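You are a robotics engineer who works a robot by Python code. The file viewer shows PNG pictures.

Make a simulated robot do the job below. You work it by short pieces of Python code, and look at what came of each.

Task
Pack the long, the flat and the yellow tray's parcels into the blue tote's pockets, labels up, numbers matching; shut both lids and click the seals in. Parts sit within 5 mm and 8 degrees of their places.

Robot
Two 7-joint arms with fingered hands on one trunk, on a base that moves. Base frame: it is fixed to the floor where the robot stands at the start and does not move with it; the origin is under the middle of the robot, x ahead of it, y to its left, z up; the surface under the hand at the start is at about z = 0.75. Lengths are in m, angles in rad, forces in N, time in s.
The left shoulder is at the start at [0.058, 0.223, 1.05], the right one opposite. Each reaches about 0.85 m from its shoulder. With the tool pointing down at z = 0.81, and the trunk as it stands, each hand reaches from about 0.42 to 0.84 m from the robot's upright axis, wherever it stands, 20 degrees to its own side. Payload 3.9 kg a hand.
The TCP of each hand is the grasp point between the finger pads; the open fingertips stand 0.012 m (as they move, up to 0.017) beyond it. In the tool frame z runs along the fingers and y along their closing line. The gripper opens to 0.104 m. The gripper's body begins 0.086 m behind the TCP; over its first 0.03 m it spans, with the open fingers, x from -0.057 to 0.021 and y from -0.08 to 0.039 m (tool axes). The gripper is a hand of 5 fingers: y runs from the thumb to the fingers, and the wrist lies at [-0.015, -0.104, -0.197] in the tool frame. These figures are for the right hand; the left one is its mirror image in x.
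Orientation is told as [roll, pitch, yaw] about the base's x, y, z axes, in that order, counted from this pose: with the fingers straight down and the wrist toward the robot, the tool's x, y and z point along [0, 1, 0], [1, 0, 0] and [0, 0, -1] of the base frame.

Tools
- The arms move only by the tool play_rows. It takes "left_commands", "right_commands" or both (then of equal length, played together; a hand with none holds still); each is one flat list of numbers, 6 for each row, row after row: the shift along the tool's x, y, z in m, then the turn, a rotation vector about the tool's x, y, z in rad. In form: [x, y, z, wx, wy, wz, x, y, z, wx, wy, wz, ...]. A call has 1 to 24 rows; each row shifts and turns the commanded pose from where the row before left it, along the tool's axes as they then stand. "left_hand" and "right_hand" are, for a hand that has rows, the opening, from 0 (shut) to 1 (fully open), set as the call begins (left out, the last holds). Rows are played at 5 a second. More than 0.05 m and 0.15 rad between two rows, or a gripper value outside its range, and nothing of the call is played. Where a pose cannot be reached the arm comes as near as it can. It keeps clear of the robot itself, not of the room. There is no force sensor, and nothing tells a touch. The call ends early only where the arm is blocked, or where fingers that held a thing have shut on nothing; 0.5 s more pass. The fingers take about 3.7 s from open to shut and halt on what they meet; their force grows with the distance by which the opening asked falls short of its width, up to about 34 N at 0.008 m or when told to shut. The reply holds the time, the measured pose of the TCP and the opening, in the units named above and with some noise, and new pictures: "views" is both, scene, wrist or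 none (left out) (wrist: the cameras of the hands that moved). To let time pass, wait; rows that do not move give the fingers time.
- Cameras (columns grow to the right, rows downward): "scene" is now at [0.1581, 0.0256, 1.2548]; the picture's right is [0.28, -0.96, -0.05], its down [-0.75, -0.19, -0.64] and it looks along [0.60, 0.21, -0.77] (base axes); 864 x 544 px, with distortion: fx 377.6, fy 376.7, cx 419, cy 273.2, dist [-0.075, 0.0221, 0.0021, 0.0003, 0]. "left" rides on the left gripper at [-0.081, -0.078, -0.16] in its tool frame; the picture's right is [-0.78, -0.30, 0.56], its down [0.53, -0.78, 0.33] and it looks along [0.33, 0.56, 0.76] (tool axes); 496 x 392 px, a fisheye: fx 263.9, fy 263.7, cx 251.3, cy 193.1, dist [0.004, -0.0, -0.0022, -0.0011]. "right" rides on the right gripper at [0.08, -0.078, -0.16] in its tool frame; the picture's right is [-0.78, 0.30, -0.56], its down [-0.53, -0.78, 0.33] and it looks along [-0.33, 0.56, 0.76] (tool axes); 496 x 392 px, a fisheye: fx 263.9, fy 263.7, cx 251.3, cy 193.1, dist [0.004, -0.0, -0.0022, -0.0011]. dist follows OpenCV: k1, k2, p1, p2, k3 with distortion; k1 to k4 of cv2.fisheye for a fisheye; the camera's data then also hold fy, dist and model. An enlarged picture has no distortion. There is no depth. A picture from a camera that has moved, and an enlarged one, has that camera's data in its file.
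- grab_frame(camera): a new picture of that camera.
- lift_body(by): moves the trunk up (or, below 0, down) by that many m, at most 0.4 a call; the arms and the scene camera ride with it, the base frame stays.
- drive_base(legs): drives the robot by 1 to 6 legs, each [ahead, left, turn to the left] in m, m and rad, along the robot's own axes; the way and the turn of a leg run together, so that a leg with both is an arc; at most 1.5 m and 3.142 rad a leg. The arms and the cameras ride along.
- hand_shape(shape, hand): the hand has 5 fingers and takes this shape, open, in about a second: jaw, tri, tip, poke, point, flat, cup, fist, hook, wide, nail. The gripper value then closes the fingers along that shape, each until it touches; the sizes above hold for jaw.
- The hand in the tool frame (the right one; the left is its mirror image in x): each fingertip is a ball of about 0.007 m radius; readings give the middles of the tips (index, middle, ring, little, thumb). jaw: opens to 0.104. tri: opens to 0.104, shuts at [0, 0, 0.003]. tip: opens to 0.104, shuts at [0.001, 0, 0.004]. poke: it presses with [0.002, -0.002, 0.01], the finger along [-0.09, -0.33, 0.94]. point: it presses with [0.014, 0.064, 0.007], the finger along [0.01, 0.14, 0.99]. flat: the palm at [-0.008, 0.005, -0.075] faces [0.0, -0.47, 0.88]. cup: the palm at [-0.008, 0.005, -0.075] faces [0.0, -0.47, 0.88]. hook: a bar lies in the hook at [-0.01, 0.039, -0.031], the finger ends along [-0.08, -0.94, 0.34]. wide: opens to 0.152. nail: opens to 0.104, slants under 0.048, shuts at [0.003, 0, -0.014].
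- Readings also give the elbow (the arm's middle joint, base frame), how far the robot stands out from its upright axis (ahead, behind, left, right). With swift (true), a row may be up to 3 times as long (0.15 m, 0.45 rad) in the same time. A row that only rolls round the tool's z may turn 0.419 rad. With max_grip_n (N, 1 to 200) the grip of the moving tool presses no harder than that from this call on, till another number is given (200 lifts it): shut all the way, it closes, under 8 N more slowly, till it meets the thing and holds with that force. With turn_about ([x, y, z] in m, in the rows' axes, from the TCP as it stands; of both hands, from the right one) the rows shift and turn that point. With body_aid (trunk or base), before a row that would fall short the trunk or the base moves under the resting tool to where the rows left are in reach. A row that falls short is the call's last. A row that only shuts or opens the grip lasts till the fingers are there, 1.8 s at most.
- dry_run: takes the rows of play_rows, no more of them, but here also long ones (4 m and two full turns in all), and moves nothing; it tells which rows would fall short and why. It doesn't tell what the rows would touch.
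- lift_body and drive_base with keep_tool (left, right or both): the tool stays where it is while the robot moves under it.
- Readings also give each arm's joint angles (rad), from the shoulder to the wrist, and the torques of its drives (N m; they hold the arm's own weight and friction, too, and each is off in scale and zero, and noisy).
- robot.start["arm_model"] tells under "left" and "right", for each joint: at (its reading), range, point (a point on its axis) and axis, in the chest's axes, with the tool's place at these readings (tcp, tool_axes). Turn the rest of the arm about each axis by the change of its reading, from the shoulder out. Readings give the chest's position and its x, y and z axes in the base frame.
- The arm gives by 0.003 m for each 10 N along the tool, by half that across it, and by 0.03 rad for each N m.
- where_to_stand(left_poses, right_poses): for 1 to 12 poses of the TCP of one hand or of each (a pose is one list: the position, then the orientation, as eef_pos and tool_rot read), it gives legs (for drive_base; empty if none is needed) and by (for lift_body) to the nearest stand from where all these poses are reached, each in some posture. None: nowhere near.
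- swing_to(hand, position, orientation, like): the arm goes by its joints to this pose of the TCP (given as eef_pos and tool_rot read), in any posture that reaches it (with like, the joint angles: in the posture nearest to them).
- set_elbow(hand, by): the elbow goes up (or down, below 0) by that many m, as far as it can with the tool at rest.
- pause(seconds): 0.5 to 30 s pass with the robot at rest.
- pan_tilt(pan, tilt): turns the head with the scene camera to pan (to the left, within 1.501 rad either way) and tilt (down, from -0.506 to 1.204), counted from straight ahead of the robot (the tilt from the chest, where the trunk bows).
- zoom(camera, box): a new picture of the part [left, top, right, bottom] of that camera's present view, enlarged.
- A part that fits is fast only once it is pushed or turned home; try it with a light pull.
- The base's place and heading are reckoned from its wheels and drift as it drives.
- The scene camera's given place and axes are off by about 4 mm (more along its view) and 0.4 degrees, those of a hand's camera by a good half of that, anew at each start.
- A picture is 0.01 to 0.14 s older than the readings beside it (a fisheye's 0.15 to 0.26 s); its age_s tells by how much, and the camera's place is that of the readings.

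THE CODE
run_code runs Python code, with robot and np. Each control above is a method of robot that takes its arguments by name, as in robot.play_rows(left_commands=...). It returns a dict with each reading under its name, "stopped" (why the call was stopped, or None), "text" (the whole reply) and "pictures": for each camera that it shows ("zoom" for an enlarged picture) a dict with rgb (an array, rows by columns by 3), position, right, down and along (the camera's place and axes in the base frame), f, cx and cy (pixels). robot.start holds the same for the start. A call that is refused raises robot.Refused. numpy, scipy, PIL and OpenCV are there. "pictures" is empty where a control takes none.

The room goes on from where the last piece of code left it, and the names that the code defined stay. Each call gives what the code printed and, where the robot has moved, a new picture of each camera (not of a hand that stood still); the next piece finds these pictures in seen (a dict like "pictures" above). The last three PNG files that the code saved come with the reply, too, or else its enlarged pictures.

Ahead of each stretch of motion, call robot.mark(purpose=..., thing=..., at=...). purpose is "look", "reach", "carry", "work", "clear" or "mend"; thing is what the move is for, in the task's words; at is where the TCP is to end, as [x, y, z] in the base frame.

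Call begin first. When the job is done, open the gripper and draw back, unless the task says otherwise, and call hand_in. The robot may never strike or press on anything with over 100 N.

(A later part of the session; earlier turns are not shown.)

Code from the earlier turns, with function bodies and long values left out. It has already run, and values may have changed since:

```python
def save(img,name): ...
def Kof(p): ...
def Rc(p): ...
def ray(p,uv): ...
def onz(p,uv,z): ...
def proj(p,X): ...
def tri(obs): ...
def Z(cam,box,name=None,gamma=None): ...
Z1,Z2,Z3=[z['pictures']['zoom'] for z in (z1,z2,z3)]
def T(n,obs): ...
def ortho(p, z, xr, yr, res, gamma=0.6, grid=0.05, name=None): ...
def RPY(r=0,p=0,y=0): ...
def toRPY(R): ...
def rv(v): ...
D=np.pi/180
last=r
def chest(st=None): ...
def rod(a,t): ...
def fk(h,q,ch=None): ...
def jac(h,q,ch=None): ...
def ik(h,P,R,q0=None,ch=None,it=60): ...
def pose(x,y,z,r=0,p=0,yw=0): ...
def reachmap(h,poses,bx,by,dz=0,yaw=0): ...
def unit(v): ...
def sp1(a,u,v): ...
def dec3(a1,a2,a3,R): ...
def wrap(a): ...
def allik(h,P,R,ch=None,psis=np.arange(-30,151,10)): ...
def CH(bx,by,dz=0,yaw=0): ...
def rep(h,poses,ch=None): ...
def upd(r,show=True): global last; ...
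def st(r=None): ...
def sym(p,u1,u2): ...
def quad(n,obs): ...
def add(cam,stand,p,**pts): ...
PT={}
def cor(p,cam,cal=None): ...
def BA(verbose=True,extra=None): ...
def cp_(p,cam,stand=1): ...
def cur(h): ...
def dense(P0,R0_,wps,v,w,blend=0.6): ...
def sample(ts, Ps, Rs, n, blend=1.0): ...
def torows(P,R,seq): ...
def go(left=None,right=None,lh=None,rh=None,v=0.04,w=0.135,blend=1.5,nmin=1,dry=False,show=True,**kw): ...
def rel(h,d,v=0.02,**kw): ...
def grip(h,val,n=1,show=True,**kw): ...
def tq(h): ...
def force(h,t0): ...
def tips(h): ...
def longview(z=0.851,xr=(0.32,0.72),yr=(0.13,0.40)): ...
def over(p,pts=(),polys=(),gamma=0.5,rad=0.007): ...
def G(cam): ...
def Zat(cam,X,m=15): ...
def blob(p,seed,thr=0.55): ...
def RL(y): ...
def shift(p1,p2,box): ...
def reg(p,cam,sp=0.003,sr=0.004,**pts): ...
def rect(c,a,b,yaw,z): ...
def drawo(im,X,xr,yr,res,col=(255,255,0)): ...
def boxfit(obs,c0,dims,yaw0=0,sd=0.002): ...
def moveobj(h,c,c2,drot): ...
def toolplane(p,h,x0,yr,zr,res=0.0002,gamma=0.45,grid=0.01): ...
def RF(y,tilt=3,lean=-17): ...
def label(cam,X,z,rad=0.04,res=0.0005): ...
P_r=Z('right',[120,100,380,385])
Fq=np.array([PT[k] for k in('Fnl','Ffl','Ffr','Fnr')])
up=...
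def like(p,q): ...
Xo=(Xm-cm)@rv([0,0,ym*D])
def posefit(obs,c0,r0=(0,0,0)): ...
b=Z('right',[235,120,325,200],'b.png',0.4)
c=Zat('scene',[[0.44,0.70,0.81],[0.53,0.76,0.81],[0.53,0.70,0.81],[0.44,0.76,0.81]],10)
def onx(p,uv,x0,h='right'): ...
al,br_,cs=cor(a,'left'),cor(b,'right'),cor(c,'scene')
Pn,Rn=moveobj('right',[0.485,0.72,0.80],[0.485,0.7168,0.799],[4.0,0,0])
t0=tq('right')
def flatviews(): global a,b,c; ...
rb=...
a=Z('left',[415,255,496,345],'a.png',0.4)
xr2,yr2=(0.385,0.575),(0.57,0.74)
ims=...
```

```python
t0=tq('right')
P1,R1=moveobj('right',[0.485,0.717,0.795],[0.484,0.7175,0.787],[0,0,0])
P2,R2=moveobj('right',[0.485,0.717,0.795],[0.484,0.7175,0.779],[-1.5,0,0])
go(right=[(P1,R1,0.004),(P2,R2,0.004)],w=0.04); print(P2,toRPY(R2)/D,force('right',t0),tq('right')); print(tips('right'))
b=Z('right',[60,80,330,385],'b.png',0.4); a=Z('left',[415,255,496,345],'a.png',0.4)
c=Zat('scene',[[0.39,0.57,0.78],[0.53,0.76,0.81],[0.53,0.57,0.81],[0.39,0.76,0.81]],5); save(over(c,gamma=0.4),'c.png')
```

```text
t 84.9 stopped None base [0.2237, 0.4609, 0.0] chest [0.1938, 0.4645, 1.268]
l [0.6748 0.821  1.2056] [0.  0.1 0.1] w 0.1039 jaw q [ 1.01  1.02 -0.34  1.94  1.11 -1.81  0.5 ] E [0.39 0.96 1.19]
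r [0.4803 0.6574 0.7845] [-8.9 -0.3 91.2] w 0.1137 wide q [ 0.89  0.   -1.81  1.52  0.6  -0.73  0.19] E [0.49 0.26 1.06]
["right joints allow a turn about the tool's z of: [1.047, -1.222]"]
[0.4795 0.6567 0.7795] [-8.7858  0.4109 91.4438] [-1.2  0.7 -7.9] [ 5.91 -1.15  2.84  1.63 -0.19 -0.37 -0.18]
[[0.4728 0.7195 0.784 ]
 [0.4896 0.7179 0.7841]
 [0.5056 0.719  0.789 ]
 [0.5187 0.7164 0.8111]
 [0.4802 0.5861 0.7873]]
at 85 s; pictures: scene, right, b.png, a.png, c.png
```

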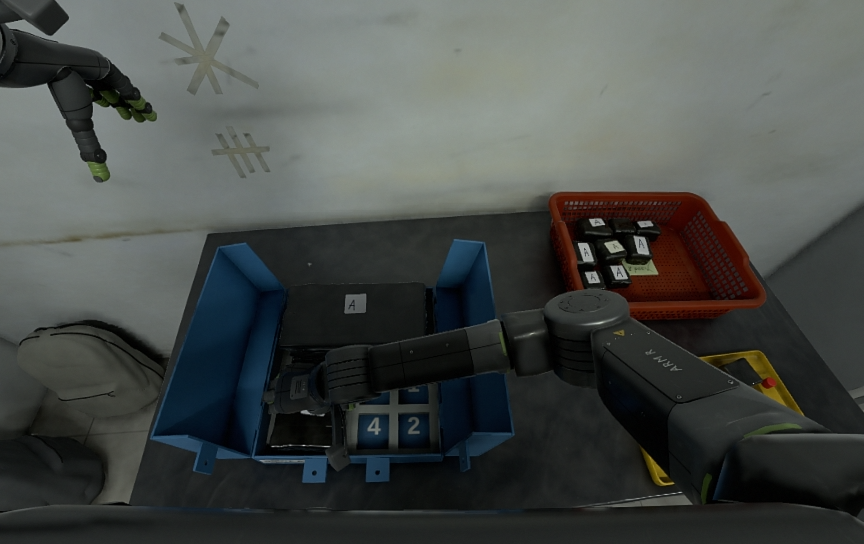

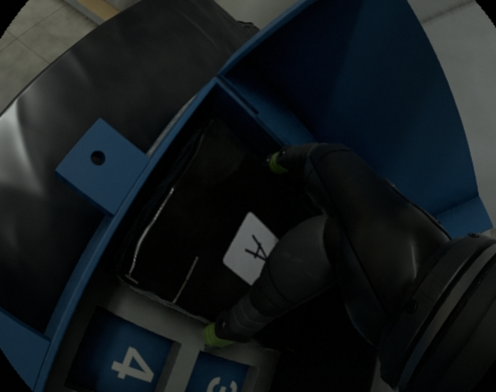

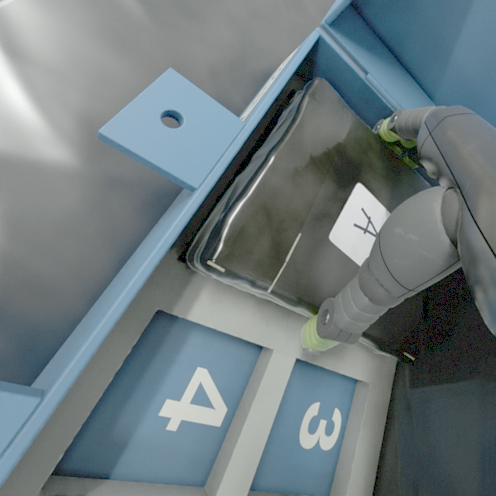

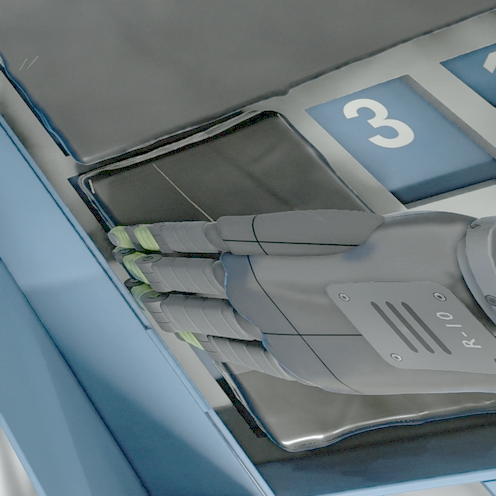

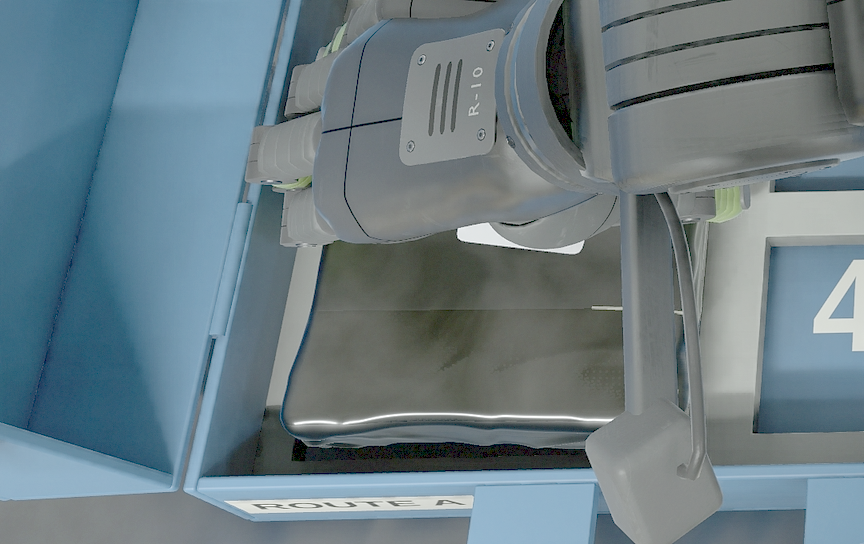

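```python
robot.mark(purpose='clear',thing='flat parcel',at=[0.475,0.63,0.95])
P,R=cur('right')
go(right=[(P+[0,-0.0085,0.003],R,0.003)],rh=0.126/0.152,blend=0); print(tips('right'),last['right_fingertips'],tq('right'))
b=Z('right',[60,80,330,385],'b.png',0.4); a=Z('left',[415,255,496,345],'a.png',0.4)
```

```text
t 86.2 stopped None base [0.2237, 0.4609, 0.0] chest [0.1951, 0.4644, 1.2696]
l [0.6753 0.8207 1.2056] [ 0.   0.1 -0.1] w 0.1039 jaw q [ 1.01  1.02 -0.34  1.94  1.11 -1.82  0.5 ] E [0.39 0.96 1.19]
r [0.4803 0.6473 0.7819] [-8.8  0.6 91.3] w 0.1303 wide q [ 0.89  0.02 -1.81  1.54  0.61 -0.74  0.18] E [0.48 0.25 1.06]
["right joints allow a turn about the tool's z of: [1.222, -1.222]"]
[[0.4707 0.7225 0.7871]
 [0.4885 0.7199 0.7862]
 [0.5041 0.7213 0.7924]
 [0.5161 0.7136 0.8127]
 [0.4815 0.576  0.7876]] [[0.0069, 0.0753, -0.0072], [-0.0105, 0.0723, -0.0035], [-0.0269, 0.0733, -0.0073], [-0.0417, 0.0651, -0.0254], [-0.0004, -0.0714, -0.0049]] [ 7.79 -3.45  5.65  3.17 -0.13  0.42 -0.06]
at 86 s; pictures: scene, right, b.png, a.png
```

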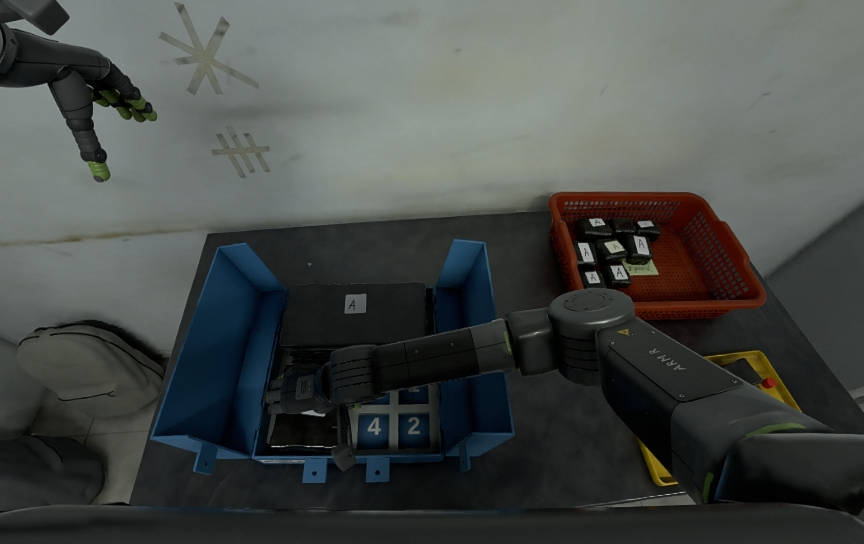

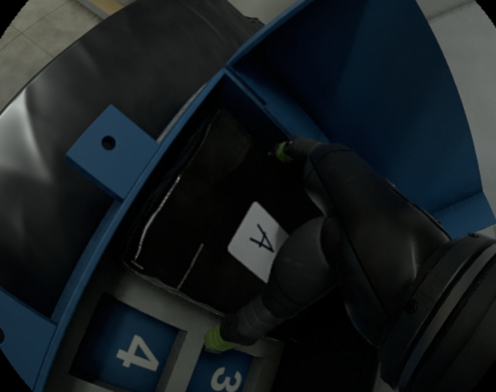

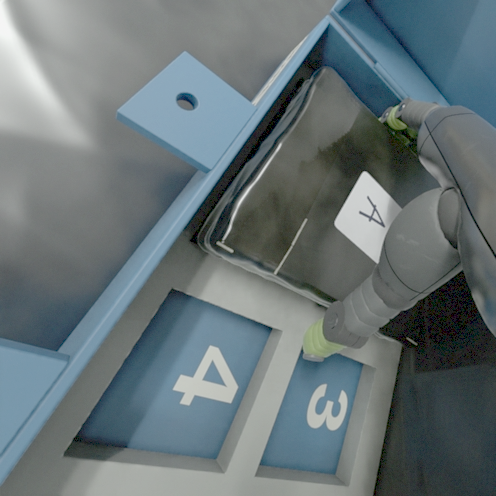

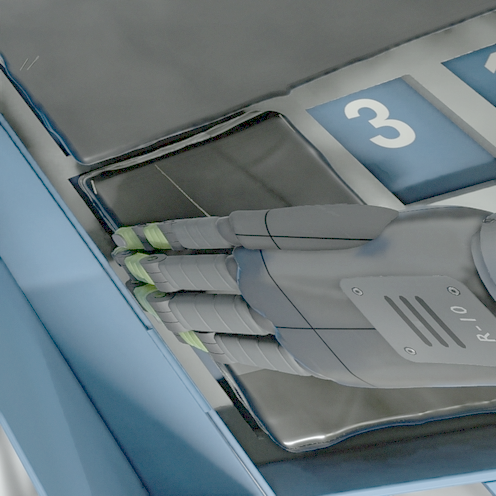

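```python
P,R=cur('right')
WP=[(P+[0,0,0.035],R,0.012),([0.50,0.62,0.90],R),([0.58,0.50,1.03],RF(75,0,-10)),([0.58,0.25,1.03],RF(45,0,-12)),([0.47,0.05,0.93],RF(20,0,-12))]
r=go(right=WP,dry=True)
if 'every row' in r['text']:
    go(right=WP[:1],show=False)
    robot.mark(purpose='reach',thing='parcel 3',at=[0.452,0.023,0.795])
    go(right=WP[1:],rh=0.68,blend=2)
    upd(robot.hand_shape(shape='tri',hand='right')); print(last['right_fingertips'])
a=Z('scene',[235,330,460,490],'a.png',0.45); b=Z('left',[400,190,496,345],'b.png',0.45)
```

```text
DRY 24 every row is in reach
right fingertips at the last pose, as now bent (base frame): [[0.539, 0.082, 0.933], [0.542, 0.065, 0.934], [0.547, 0.051, 0.941], [0.545, 0.038, 0.961], [0.403, 0.026, 0.932]]
t 93.9 stopped None base [0.2237, 0.4609, 0.0] chest [0.1924, 0.4608, 1.2691]
l [0.6728 0.8183 1.2053] [ 0.1 -0.1  0.1] w 0.1039 jaw q [ 1.01  1.02 -0.34  1.93  1.11 -1.81  0.5 ] E [0.39 0.96 1.19]
r [0.4721 0.0498 0.9269] [-12.   -0.4  20.2] w 0.1047 wide q [ 1.07  1.9  -1.84  2.35  0.35 -0.44  0.78] E [ 0.15 -0.08  1.31]
["right joints allow a turn about the tool's z of: [2.094, -0.349]"]
t 94.8 stopped None base [0.2237, 0.4609, 0.0] chest [0.1923, 0.4608, 1.2691]
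l [0.6727 0.8184 1.2053] [ 0.1 -0.1  0.1] w 0.1039 jaw q [ 1.01  1.02 -0.34  1.93  1.11 -1.81  0.5 ] E [0.39 0.96 1.19]
r [0.472  0.0497 0.927 ] [-12.   -0.4  20.2] w 0.0977 tri q [ 1.07  1.9  -1.84  2.35  0.35 -0.44  0.78] E [ 0.16 -0.08  1.31]
[[0.0073, 0.0583, 0.003], [-0.009, 0.0588, 0.0035], [-0.0253, -0.007, -0.0516], [-0.0367, -0.009, -0.0562], [-0.0004, -0.0604, 0.0022]]
at 95 s; pictures: scene, right, a.png, b.png
```

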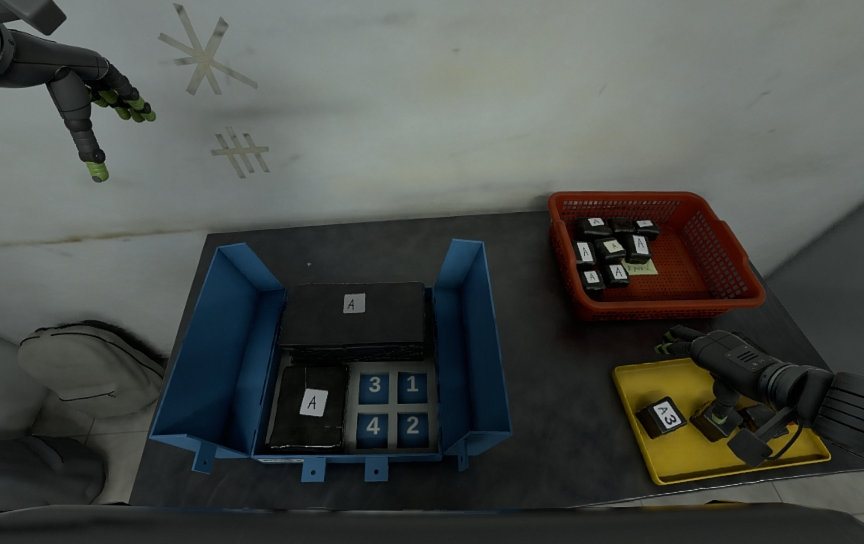

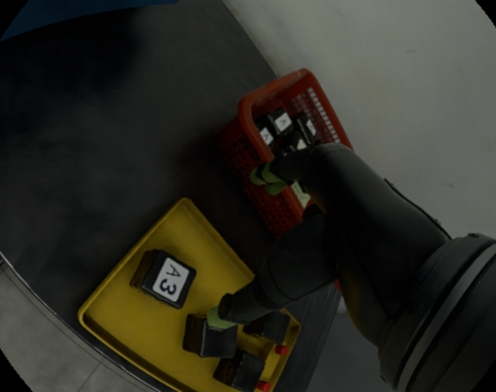

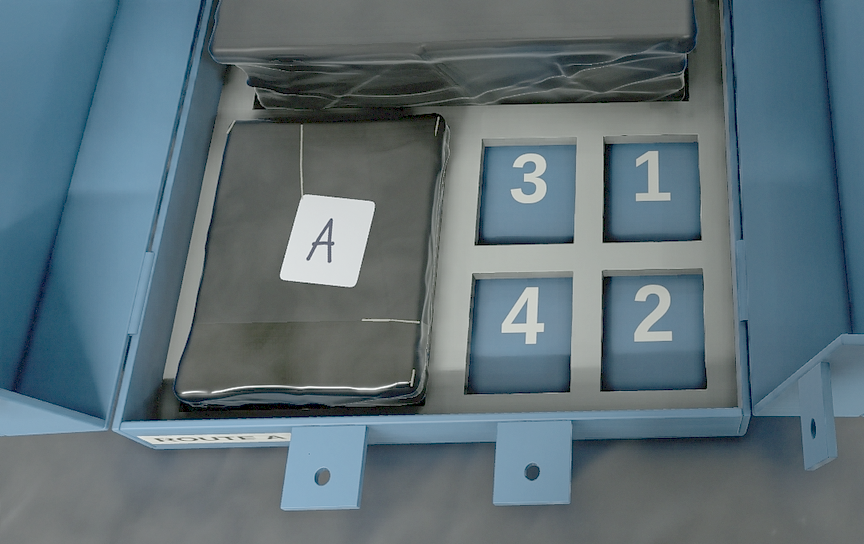

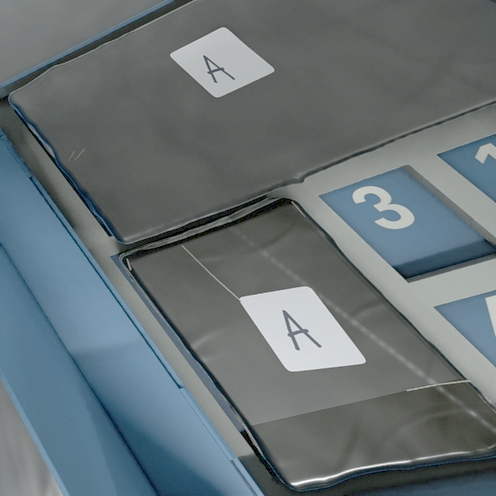

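```python
fs=reg(a,'scene',h1=(322,476.5),h2=(532,471.5),p3fl=(482,138),p1fr=(699,134),p4nl=(465,394),p2nr=(707,390),p3nl=(475,245),Lnr=(689,101))
fl=reg(b,'left',p3fl=(318,195),p3fr=(409,164),p3nl=(408,280),p4fl=(432,306),p1fl=(436,154),Ffl=(111,257))
for n,u1,u2 in[('lab fl',(301,195),(240,298)),('lab fr',(376,202),(311,286)),('lab nr',(356,287),(366,363)),('lab nl',(280,279),(289,371)),('scr far',(302,125),(182,246)),('scr near',(362,320),(406,390))]: T(n,[(fs,u1),(fl,u2)])
T_s=Z('scene',[620,380,720,450],'a.png',0.45); T_r=Z('right',[120,235,300,392],'b.png',0.45)
xr3,yr3=(0.40,0.50),(-0.03,0.07)
save(np.hstack([ortho(q,0.802,xr3,yr3,0.0002,gamma=0.45,grid=0.01) for q in(cor(T_r,'right'),cor(T_s,'scene'),cp_(Z2,'scene',0))]),'c.png')
```

```text
reg scene pre [ 0.2 -1.3] rms 0.46
reg left pre [-5.6  0.1] rms 0.64
lab fl [0.5082 0.6668 0.7939] [0.0004 0.0004]
lab fr [0.5042 0.6254 0.7929] [0.0001 0.0001]
lab nr [0.4591 0.6309 0.7906] [0.0008 0.0008]
lab nl [0.4635 0.6713 0.7915] [0.0002 0.0002]
scr far [0.5487 0.6746 0.7916] [0.0004 0.0004]
scr near [0.4426 0.6245 0.7916] [0.0002 0.0002]
at 95 s; pictures: a.png, b.png, c.png
```

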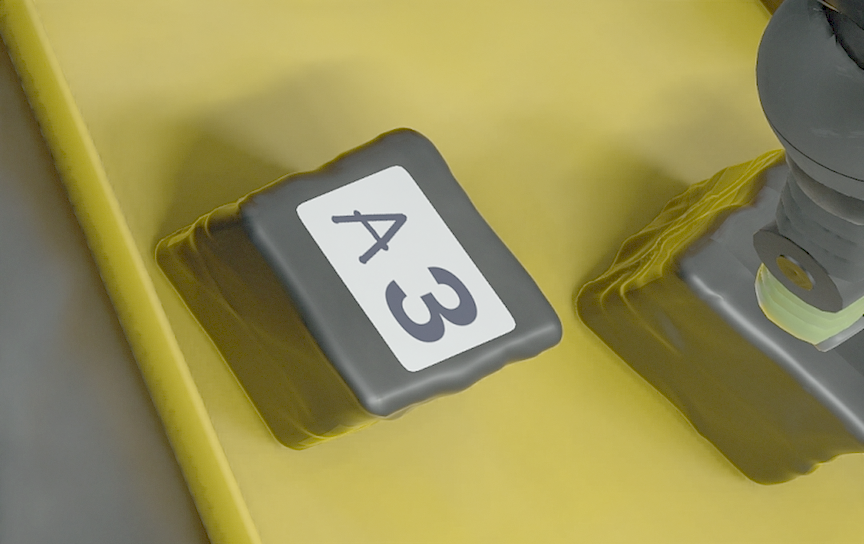

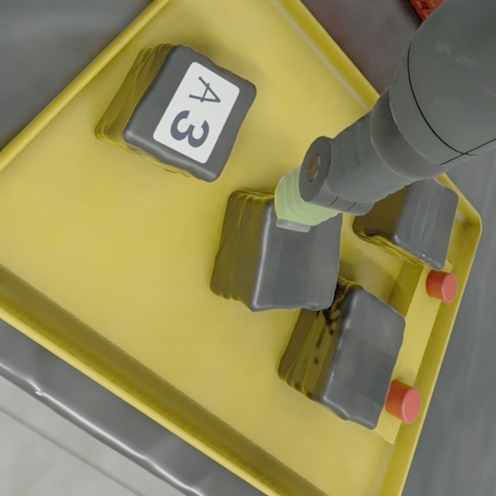

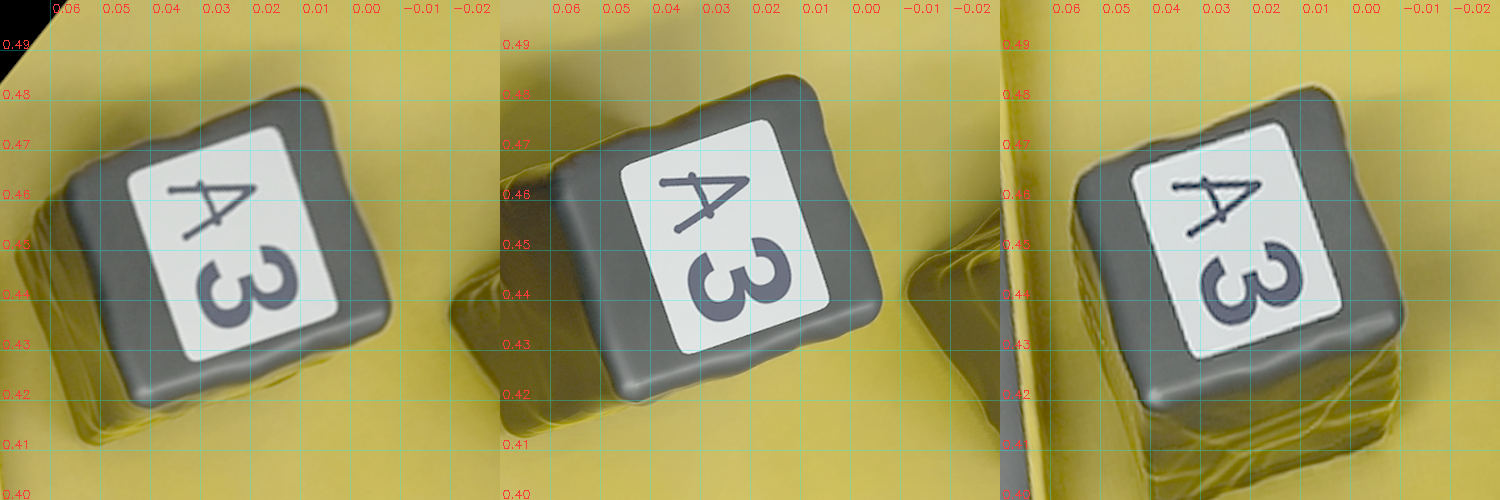

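```python
Rg=RF(18.5,0,-12)
go(right=[([0.451,0.026,0.86],Rg,0.03),([0.451,0.0235,0.822],Rg,0.015)],rh=0.72)
l1=label('right',[0.451,0.0235],0.802,rad=0.035); print(l1)
xr3,yr3=(0.40,0.50),(-0.03,0.07)
T_r=Z('right',[130,150,330,350],'b.png',0.45)
save(drawo(ortho(cor(T_r,'right'),0.802,xr3,yr3,0.0002,gamma=0.45,grid=0.01),rect([0.451,0.0235],0.05,0.056,18.5,0),xr3,yr3,0.0002),'c.png')
print(tips('right'))
```

```text
t 96.8 stopped None base [0.2237, 0.4609, 0.0] chest [0.1921, 0.4621, 1.267]
l [0.6728 0.8182 1.2055] [ 0.1 -0.1  0.1] w 0.1039 jaw q [ 1.01  1.02 -0.34  1.93  1.11 -1.82  0.5 ] E [0.39 0.96 1.19]
r [0.4501 0.0228 0.8227] [-11.9   0.2  18.5] w 0.0739 tri q [ 1.34  1.73 -2.4   2.09 -0.41 -0.39  1.45] E [ 0.19 -0.09  1.26]
["right joints allow a turn about the tool's z of: [2.094, -0.349]"]
(array([0.449 , 0.0253]), 0.0012013750000000002)
[[ 0.4898  0.0427  0.8169]
 [ 0.4953  0.0274  0.8212]
 [ 0.4481  0.008   0.8813]
 [ 0.4491 -0.0009  0.8913]
 [ 0.407   0.008   0.8198]]
at 97 s; pictures: scene, right, b.png, c.png
```

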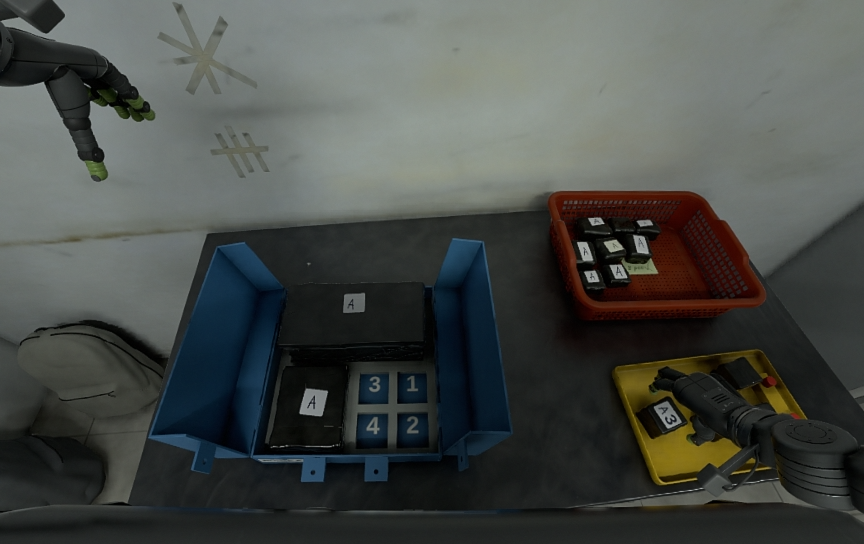

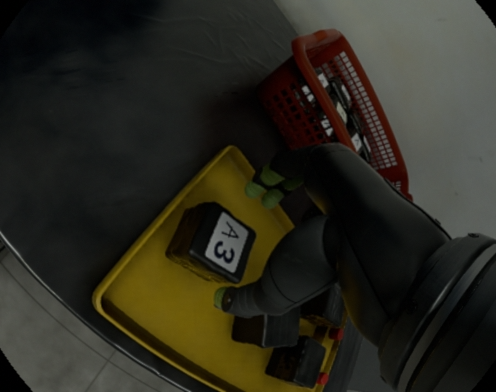

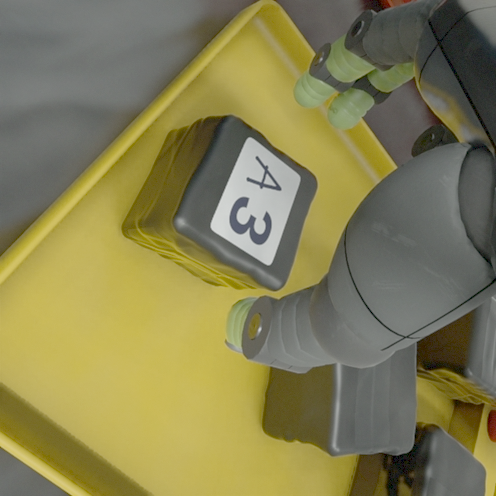

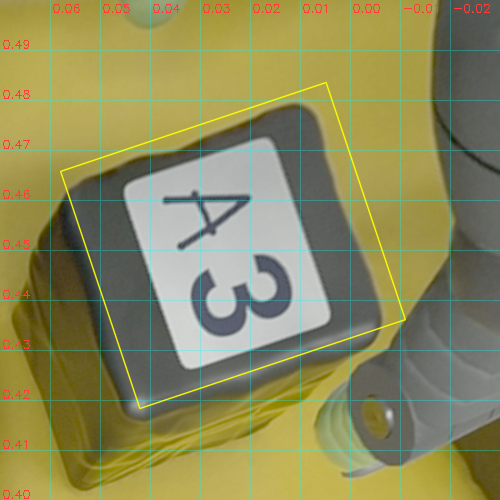

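```python
go(right=[([0.4495,0.0243,0.792],Rg,0.012)],show=False)
l2=label('right',[0.451,0.0235],0.8005,rad=0.035); print(l2,last['right_eef_pos'])
if abs(last['right_eef_pos'][2]-0.792)<0.003 and np.linalg.norm(l2[0]-l1[0])<0.005:
    grip('right',0.3,n=2,max_grip_n=12); print(tips('right'))
    U_r=Z('right',[170,140,330,320]); Ug=cur('right')
    robot.mark(purpose='carry',thing='parcel 3',at=[0.52,0.545,0.793])
    rel('right',[0,0,0.06],v=0.02); print(last['right_fingertips'])
    V_r=Z('right',[170,140,330,320]); save(np.hstack([over(U_r,gamma=0.45),over(V_r,gamma=0.45)]),'a.png')
    P,R=cur('right'); V_s=Zat('scene',P+np.array([[0,0.06,0.03],[0,-0.06,0.03],[0,0.06,-0.07],[0,-0.06,-0.07]])@R.T,8)
    save(np.hstack([toolplane(cor(q,c_),'right',0.013,(-0.07,0.07),(-0.08,0.04)) for q,c_ in((V_s,'scene'),(V_r,'right'))]),'b.png')
```

```text
(array([0.4514, 0.0252]), 0.00121725) [0.4496, 0.0245, 0.7937]
t 99.9 stopped None base [0.2237, 0.4609, 0.0] chest [0.1935, 0.4614, 1.2703]
l [0.673  0.8182 1.2053] [ 0.1 -0.1  0.1] w 0.1039 jaw q [ 1.    1.02 -0.34  1.93  1.11 -1.81  0.5 ] E [0.39 0.96 1.19]
r [0.4495 0.0244 0.7938] [-11.9   0.2  18.5] w 0.0453 tri q [ 1.34  1.58 -2.52  2.   -0.68 -0.48  1.79] E [ 0.23 -0.09  1.25]
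["right joints allow a turn about the tool's z of: [2.618, -0.349]"]
[[ 0.0093  0.0291  0.0031]
 [-0.0096  0.0297  0.0045]
 [-0.0256 -0.0085 -0.0633]
 [-0.0362 -0.0077 -0.0679]
 [ 0.0004 -0.033   0.003 ]]
[[0.4744 0.0417 0.7888]
 [0.4809 0.024  0.7913]
 [0.4455 0.0103 0.861 ]
 [0.4492 0.0017 0.8677]
 [0.4183 0.0137 0.7909]]
t 101.4 stopped None base [0.2237, 0.4609, 0.0] chest [0.1934, 0.4614, 1.27]
l [0.6729 0.8182 1.2053] [ 0.1 -0.1  0.1] w 0.1039 jaw q [ 1.    1.02 -0.34  1.93  1.11 -1.81  0.5 ] E [0.39 0.96 1.19]
r [0.449  0.0246 0.8519] [-11.9   0.2  18.6] w 0.0453 tri q [ 1.06  1.78 -2.09  2.16 -0.31 -0.38  1.37] E [ 0.18 -0.09  1.29]
["right joints allow a turn about the tool's z of: [2.094, -0.349]"]
[[0.0093, 0.0291, 0.0031], [-0.0079, 0.03, 0.0049], [-0.0251, -0.0045, -0.0653], [-0.037, -0.0059, -0.0698], [0.0004, -0.033, 0.003]]
at 101 s; pictures: scene, right, a.png, b.png
```

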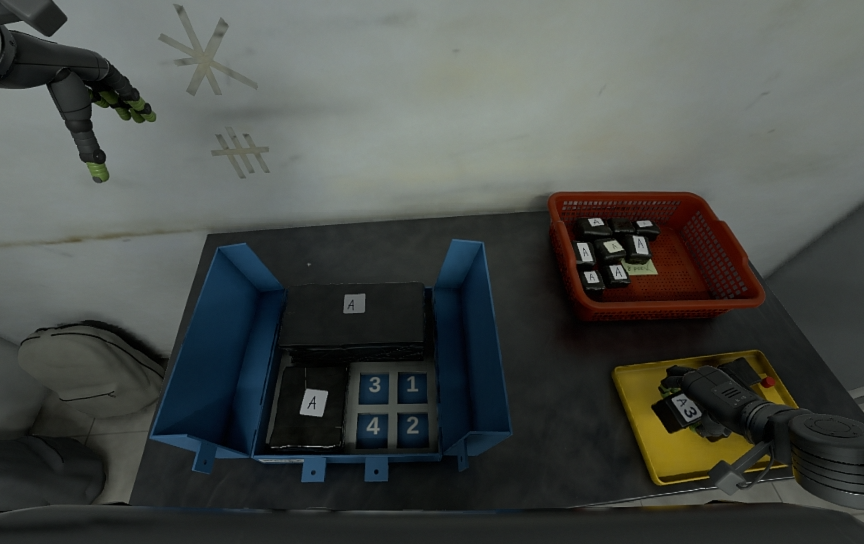

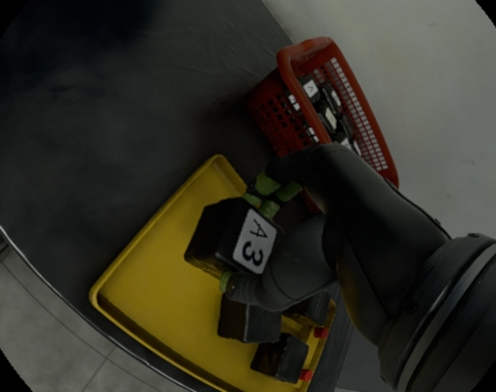

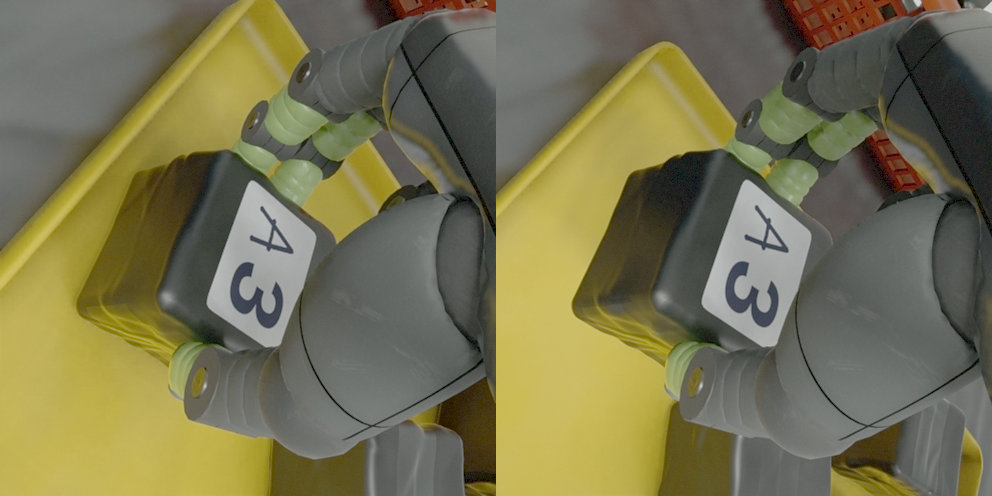

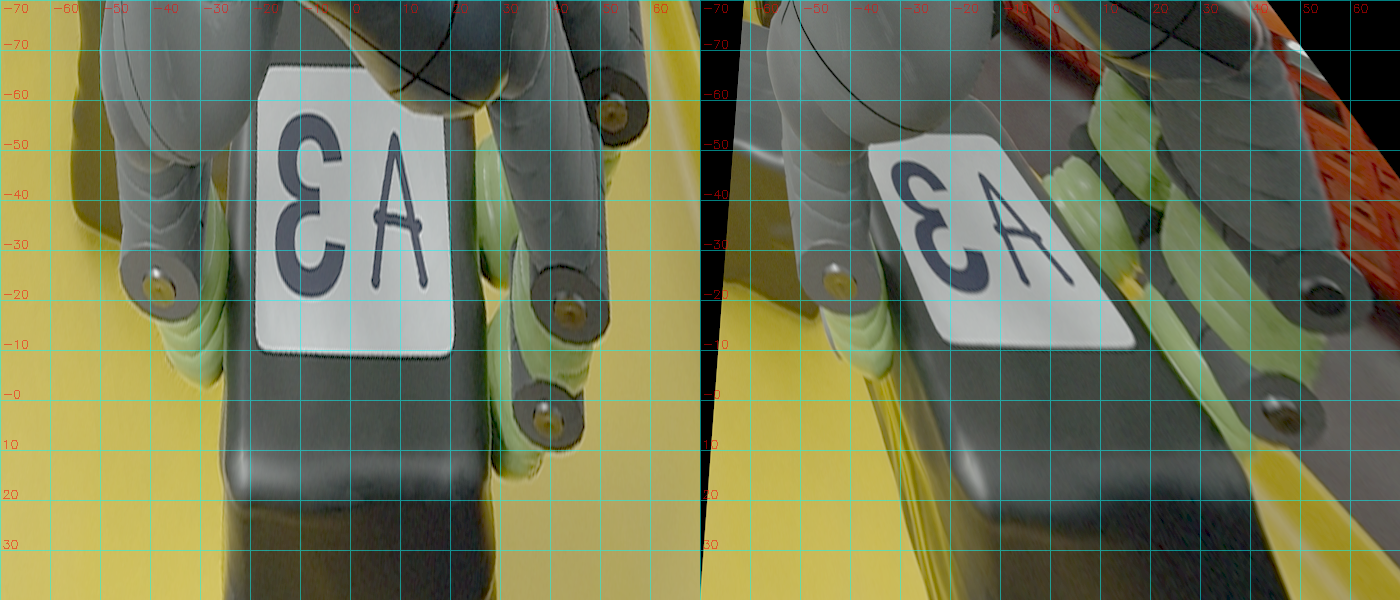

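```python
ur=cor(U_r,'right'); X=onz(ur,[(251,178),(318,234),(276,354),(205,305)],0.8005); c3=X.mean(0); print(X,c3,np.degrees(np.arctan2(*(X[0]+X[1]-X[2]-X[3])[[1,0]])))
PK={}
for k in '1234':
    PK[k]=np.array([PT['p'+k+s] for s in('nl','fl','fr','nr')]); print(k,PK[k].mean(0),np.linalg.norm(PK[k][1]-PK[k][0]),np.linalg.norm(PK[k][2]-PK[k][1]))
ct=Ug[1].T@(c3-Ug[0]); print(ct)
Rpl=rv([0,0,(91.0-18.3)*D])@Ug[1]; c_=PK['3'].mean(0); Ppl=np.array([c_[0],c_[1],0.8015])-Rpl@ct; print(Ppl,toRPY(Rpl)/D)
WP=[([0.48,0.06,0.95],RF(22,0,-12)),([0.58,0.25,1.05],RF(45,0,-12)),([0.57,0.48,1.05],RF(78,0,-12)),(Ppl+[-0.005,0,0.15],Rpl),(Ppl+[-0.002,0,0.07],Rpl,0.03),(Ppl+[0,0,0.022],Rpl,0.015)]
r=go(right=WP,dry=True)
if 'every row' in r['text']: go(right=WP,blend=2)
W_r=Z('right',[120,140,330,350],'a.png',0.4); W_s=Zat('scene',np.r_[PK['3'],PK['3']+[0,0,0.07],PK['2']],8); save(over(W_s,gamma=0.4),'b.png'); W_l=Z('left',[440,240,496,310],'c.png',0.4)
```

```text
[[0.4633 0.0438 0.8005]
 [0.474  0.0135 0.8005]
 [0.4345 0.0036 0.8005]
 [0.4254 0.031  0.8005]] [0.4493 0.023  0.8005] 16.4041027927494
1 [0.5207 0.4733 0.7665] 0.061799051722264846 0.056382948454043125
2 [0.4438 0.4719 0.7665] 0.06215015314934231 0.05620880027202783
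3 [0.5197 0.5454 0.7665] 0.062057696839134174 0.056297542537611725
4 [0.4427 0.5439 0.7665] 0.06192956237410818 0.05611184380133089
[-0.0026 -0.0007 -0.0063]
[0.5184 0.546  0.7948] [-11.8602   0.1719  91.2065]
DRY 26 every row is in reach
right fingertips at the last pose, as now bent (base frame): [[0.511, 0.575, 0.811], [0.528, 0.576, 0.814], [0.531, 0.543, 0.885], [0.542, 0.541, 0.893], [0.521, 0.514, 0.814]]
t 108.1 stopped None base [0.2237, 0.4609, 0.0] chest [0.1948, 0.463, 1.2703]
l [0.6759 0.82   1.2044] [0.  0.1 0.1] w 0.1039 jaw q [ 1.    1.02 -0.34  1.94  1.11 -1.81  0.5 ] E [0.39 0.96 1.19]
r [0.5191 0.5456 0.8156] [-11.9   0.3  90.8] w 0.046 tri q [ 0.75  0.35 -1.52  1.82  0.65 -0.87 -0.15] E [0.45 0.14 1.04]
["right joints allow a turn about the tool's z of: [1.571, -2.618]"]
at 108 s; pictures: scene, right, a.png, b.png, c.png
```

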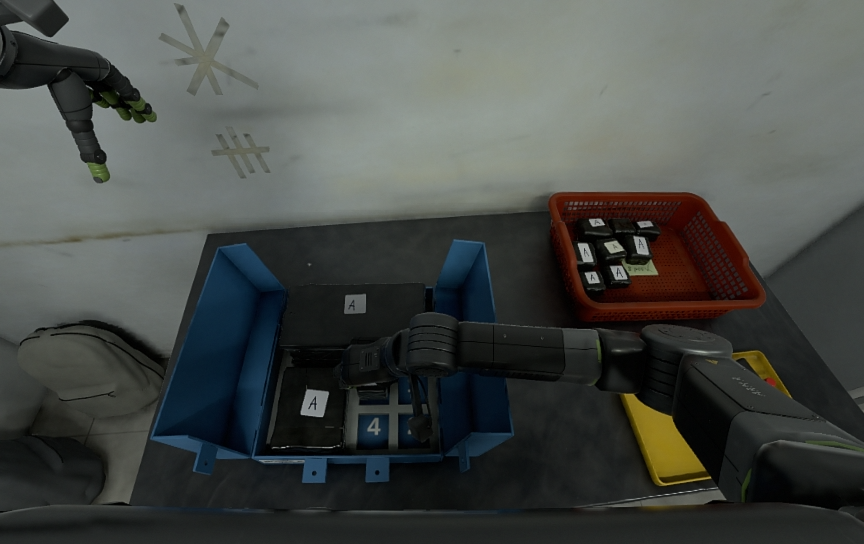

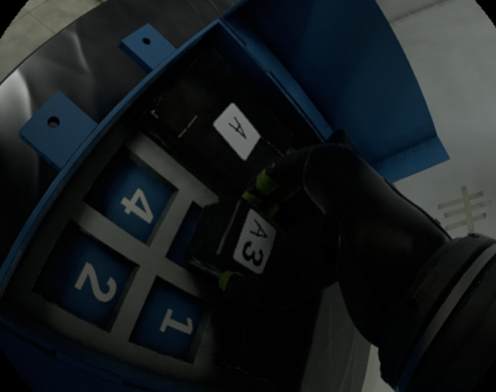

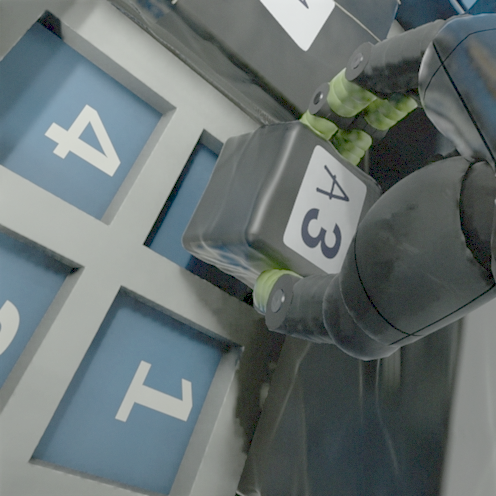

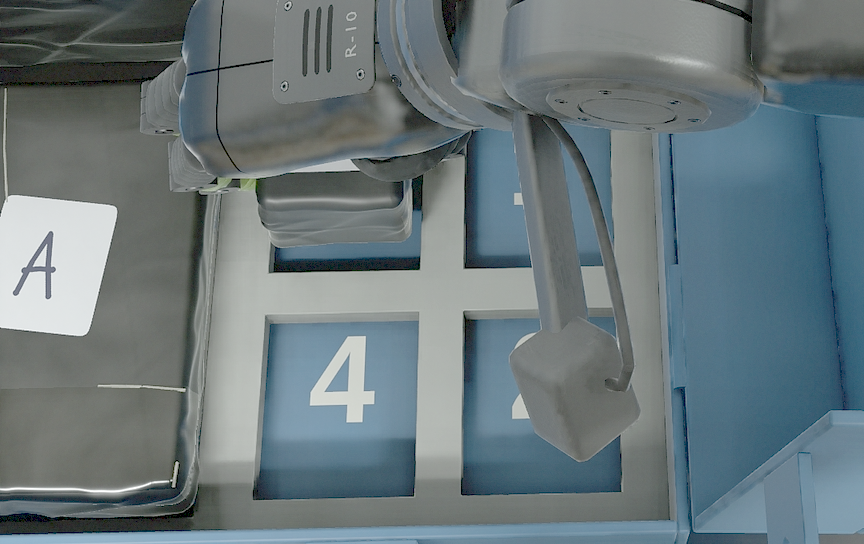

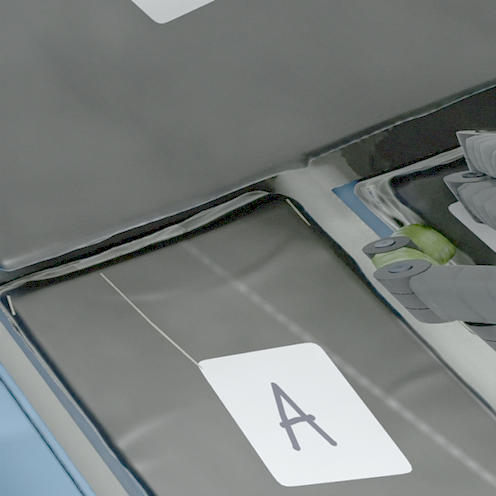

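```python
wr=reg(W_r,'right',p3nl=(204,129),p3nr=(143,244),p4fl=(176,106),p4fr=(111,223),p1nl=(121,286),p1nr=(29,461),p1fl=(243,346),p2fl=(84,266),p4nl=(51,9))
ws=reg(W_s,'scene',p3nl=(269,273),p3nr=(421,270),p4fl=(265,315),p4fr=(419,312),p4nl=(254,500),p4nr=(415,496),p2nr=(622,492),p1nl=(464,268))
def pocketviews(k,pz,name='a.png',m=0.05,res=0.00025):
    c_=PK[k].mean(0); xr=(c_[0]-m,c_[0]+m); yr=(c_[1]-m,c_[1]+m)
    save(np.hstack([drawo(ortho(q,z,xr,yr,res,gamma=0.4,grid=0),PK[k],xr,yr,res) for q,z in pz]),name)
T('bot nr',[(wr,(181,243)),(ws,(411,240))]); T('bot nl',[(wr,(226,139)),(ws,(272,246))])
pocketviews('3',[(wr,0.781),(wr,0.8225),(ws,0.781)])
print(onz(wr,[(318,143),(371,187),(336,280),(281,241)],0.8225).mean(0))
```

```text
reg right pre [-0.7  2. ] rms 1.45
reg scene pre [ 1.1 -2.2] rms 0.55
bot nr [0.4948 0.5193 0.7842] [0.0001 0.0001]
bot nl [0.4963 0.5712 0.7737] [0.0004 0.0004]
[0.5246 0.5469 0.8225]
at 108 s; pictures: a.png
```

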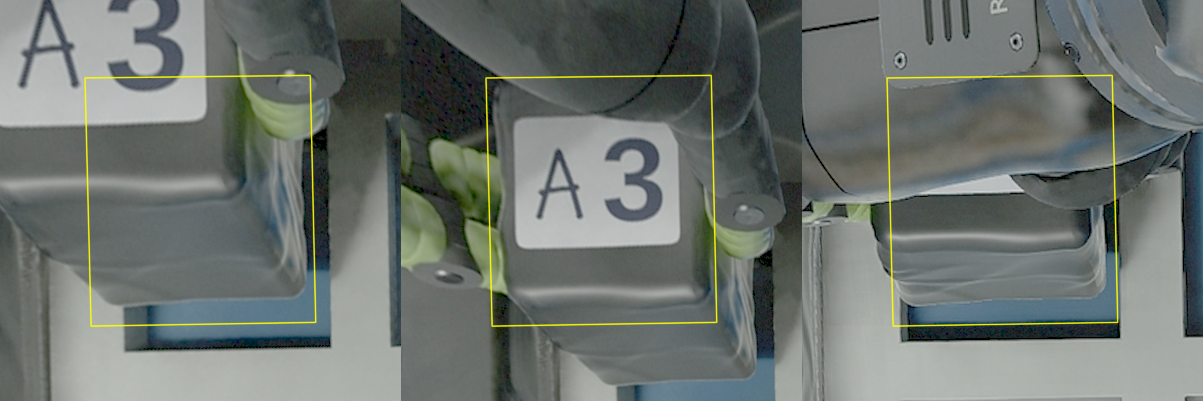

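```python
upd(robot.set_elbow(hand='right',by=0.09),False); print(last['right_elbow'])
P,R=cur('right'); t0=tq('right')
go(right=[(P+[-0.0035,0,-0.007],R,0.008),(P+[-0.0035,0,-0.0215],R,0.006)],blend=1); print(force('right',t0))
W_r2=Z('right',[120,140,330,350],'a.png',0.4); W_s=Zat('scene',np.r_[PK['3'],PK['3']+[0,0,0.07],PK['2']],8); save(over(W_s,gamma=0.4),'b.png'); W_l=Z('left',[440,240,496,310],'c.png',0.4)
print(shift(W_r,W_r2,(285,150,355,265)))
```

```text
[0.521, 0.1629, 1.1291]
t 110.9 stopped None base [0.2237, 0.4609, 0.0] chest [0.1951, 0.4631, 1.2708]
l [0.6761 0.82   1.2043] [0.  0.1 0.1] w 0.1039 jaw q [ 1.    1.02 -0.34  1.94  1.11 -1.81  0.5 ] E [0.39 0.96 1.19]
r [0.517  0.5466 0.7961] [-11.9   0.3  90.8] w 0.0458 tri q [ 1.08  0.28 -1.97  1.77  0.53 -0.61  0.33] E [0.51 0.16 1.11]
["right joints allow a turn about the tool's z of: [2.094, -0.349]"]
[ 0.1  2.4 -1.8]
[-0.76 -0.37]
at 111 s; pictures: scene, right, a.png, b.png, c.png
```

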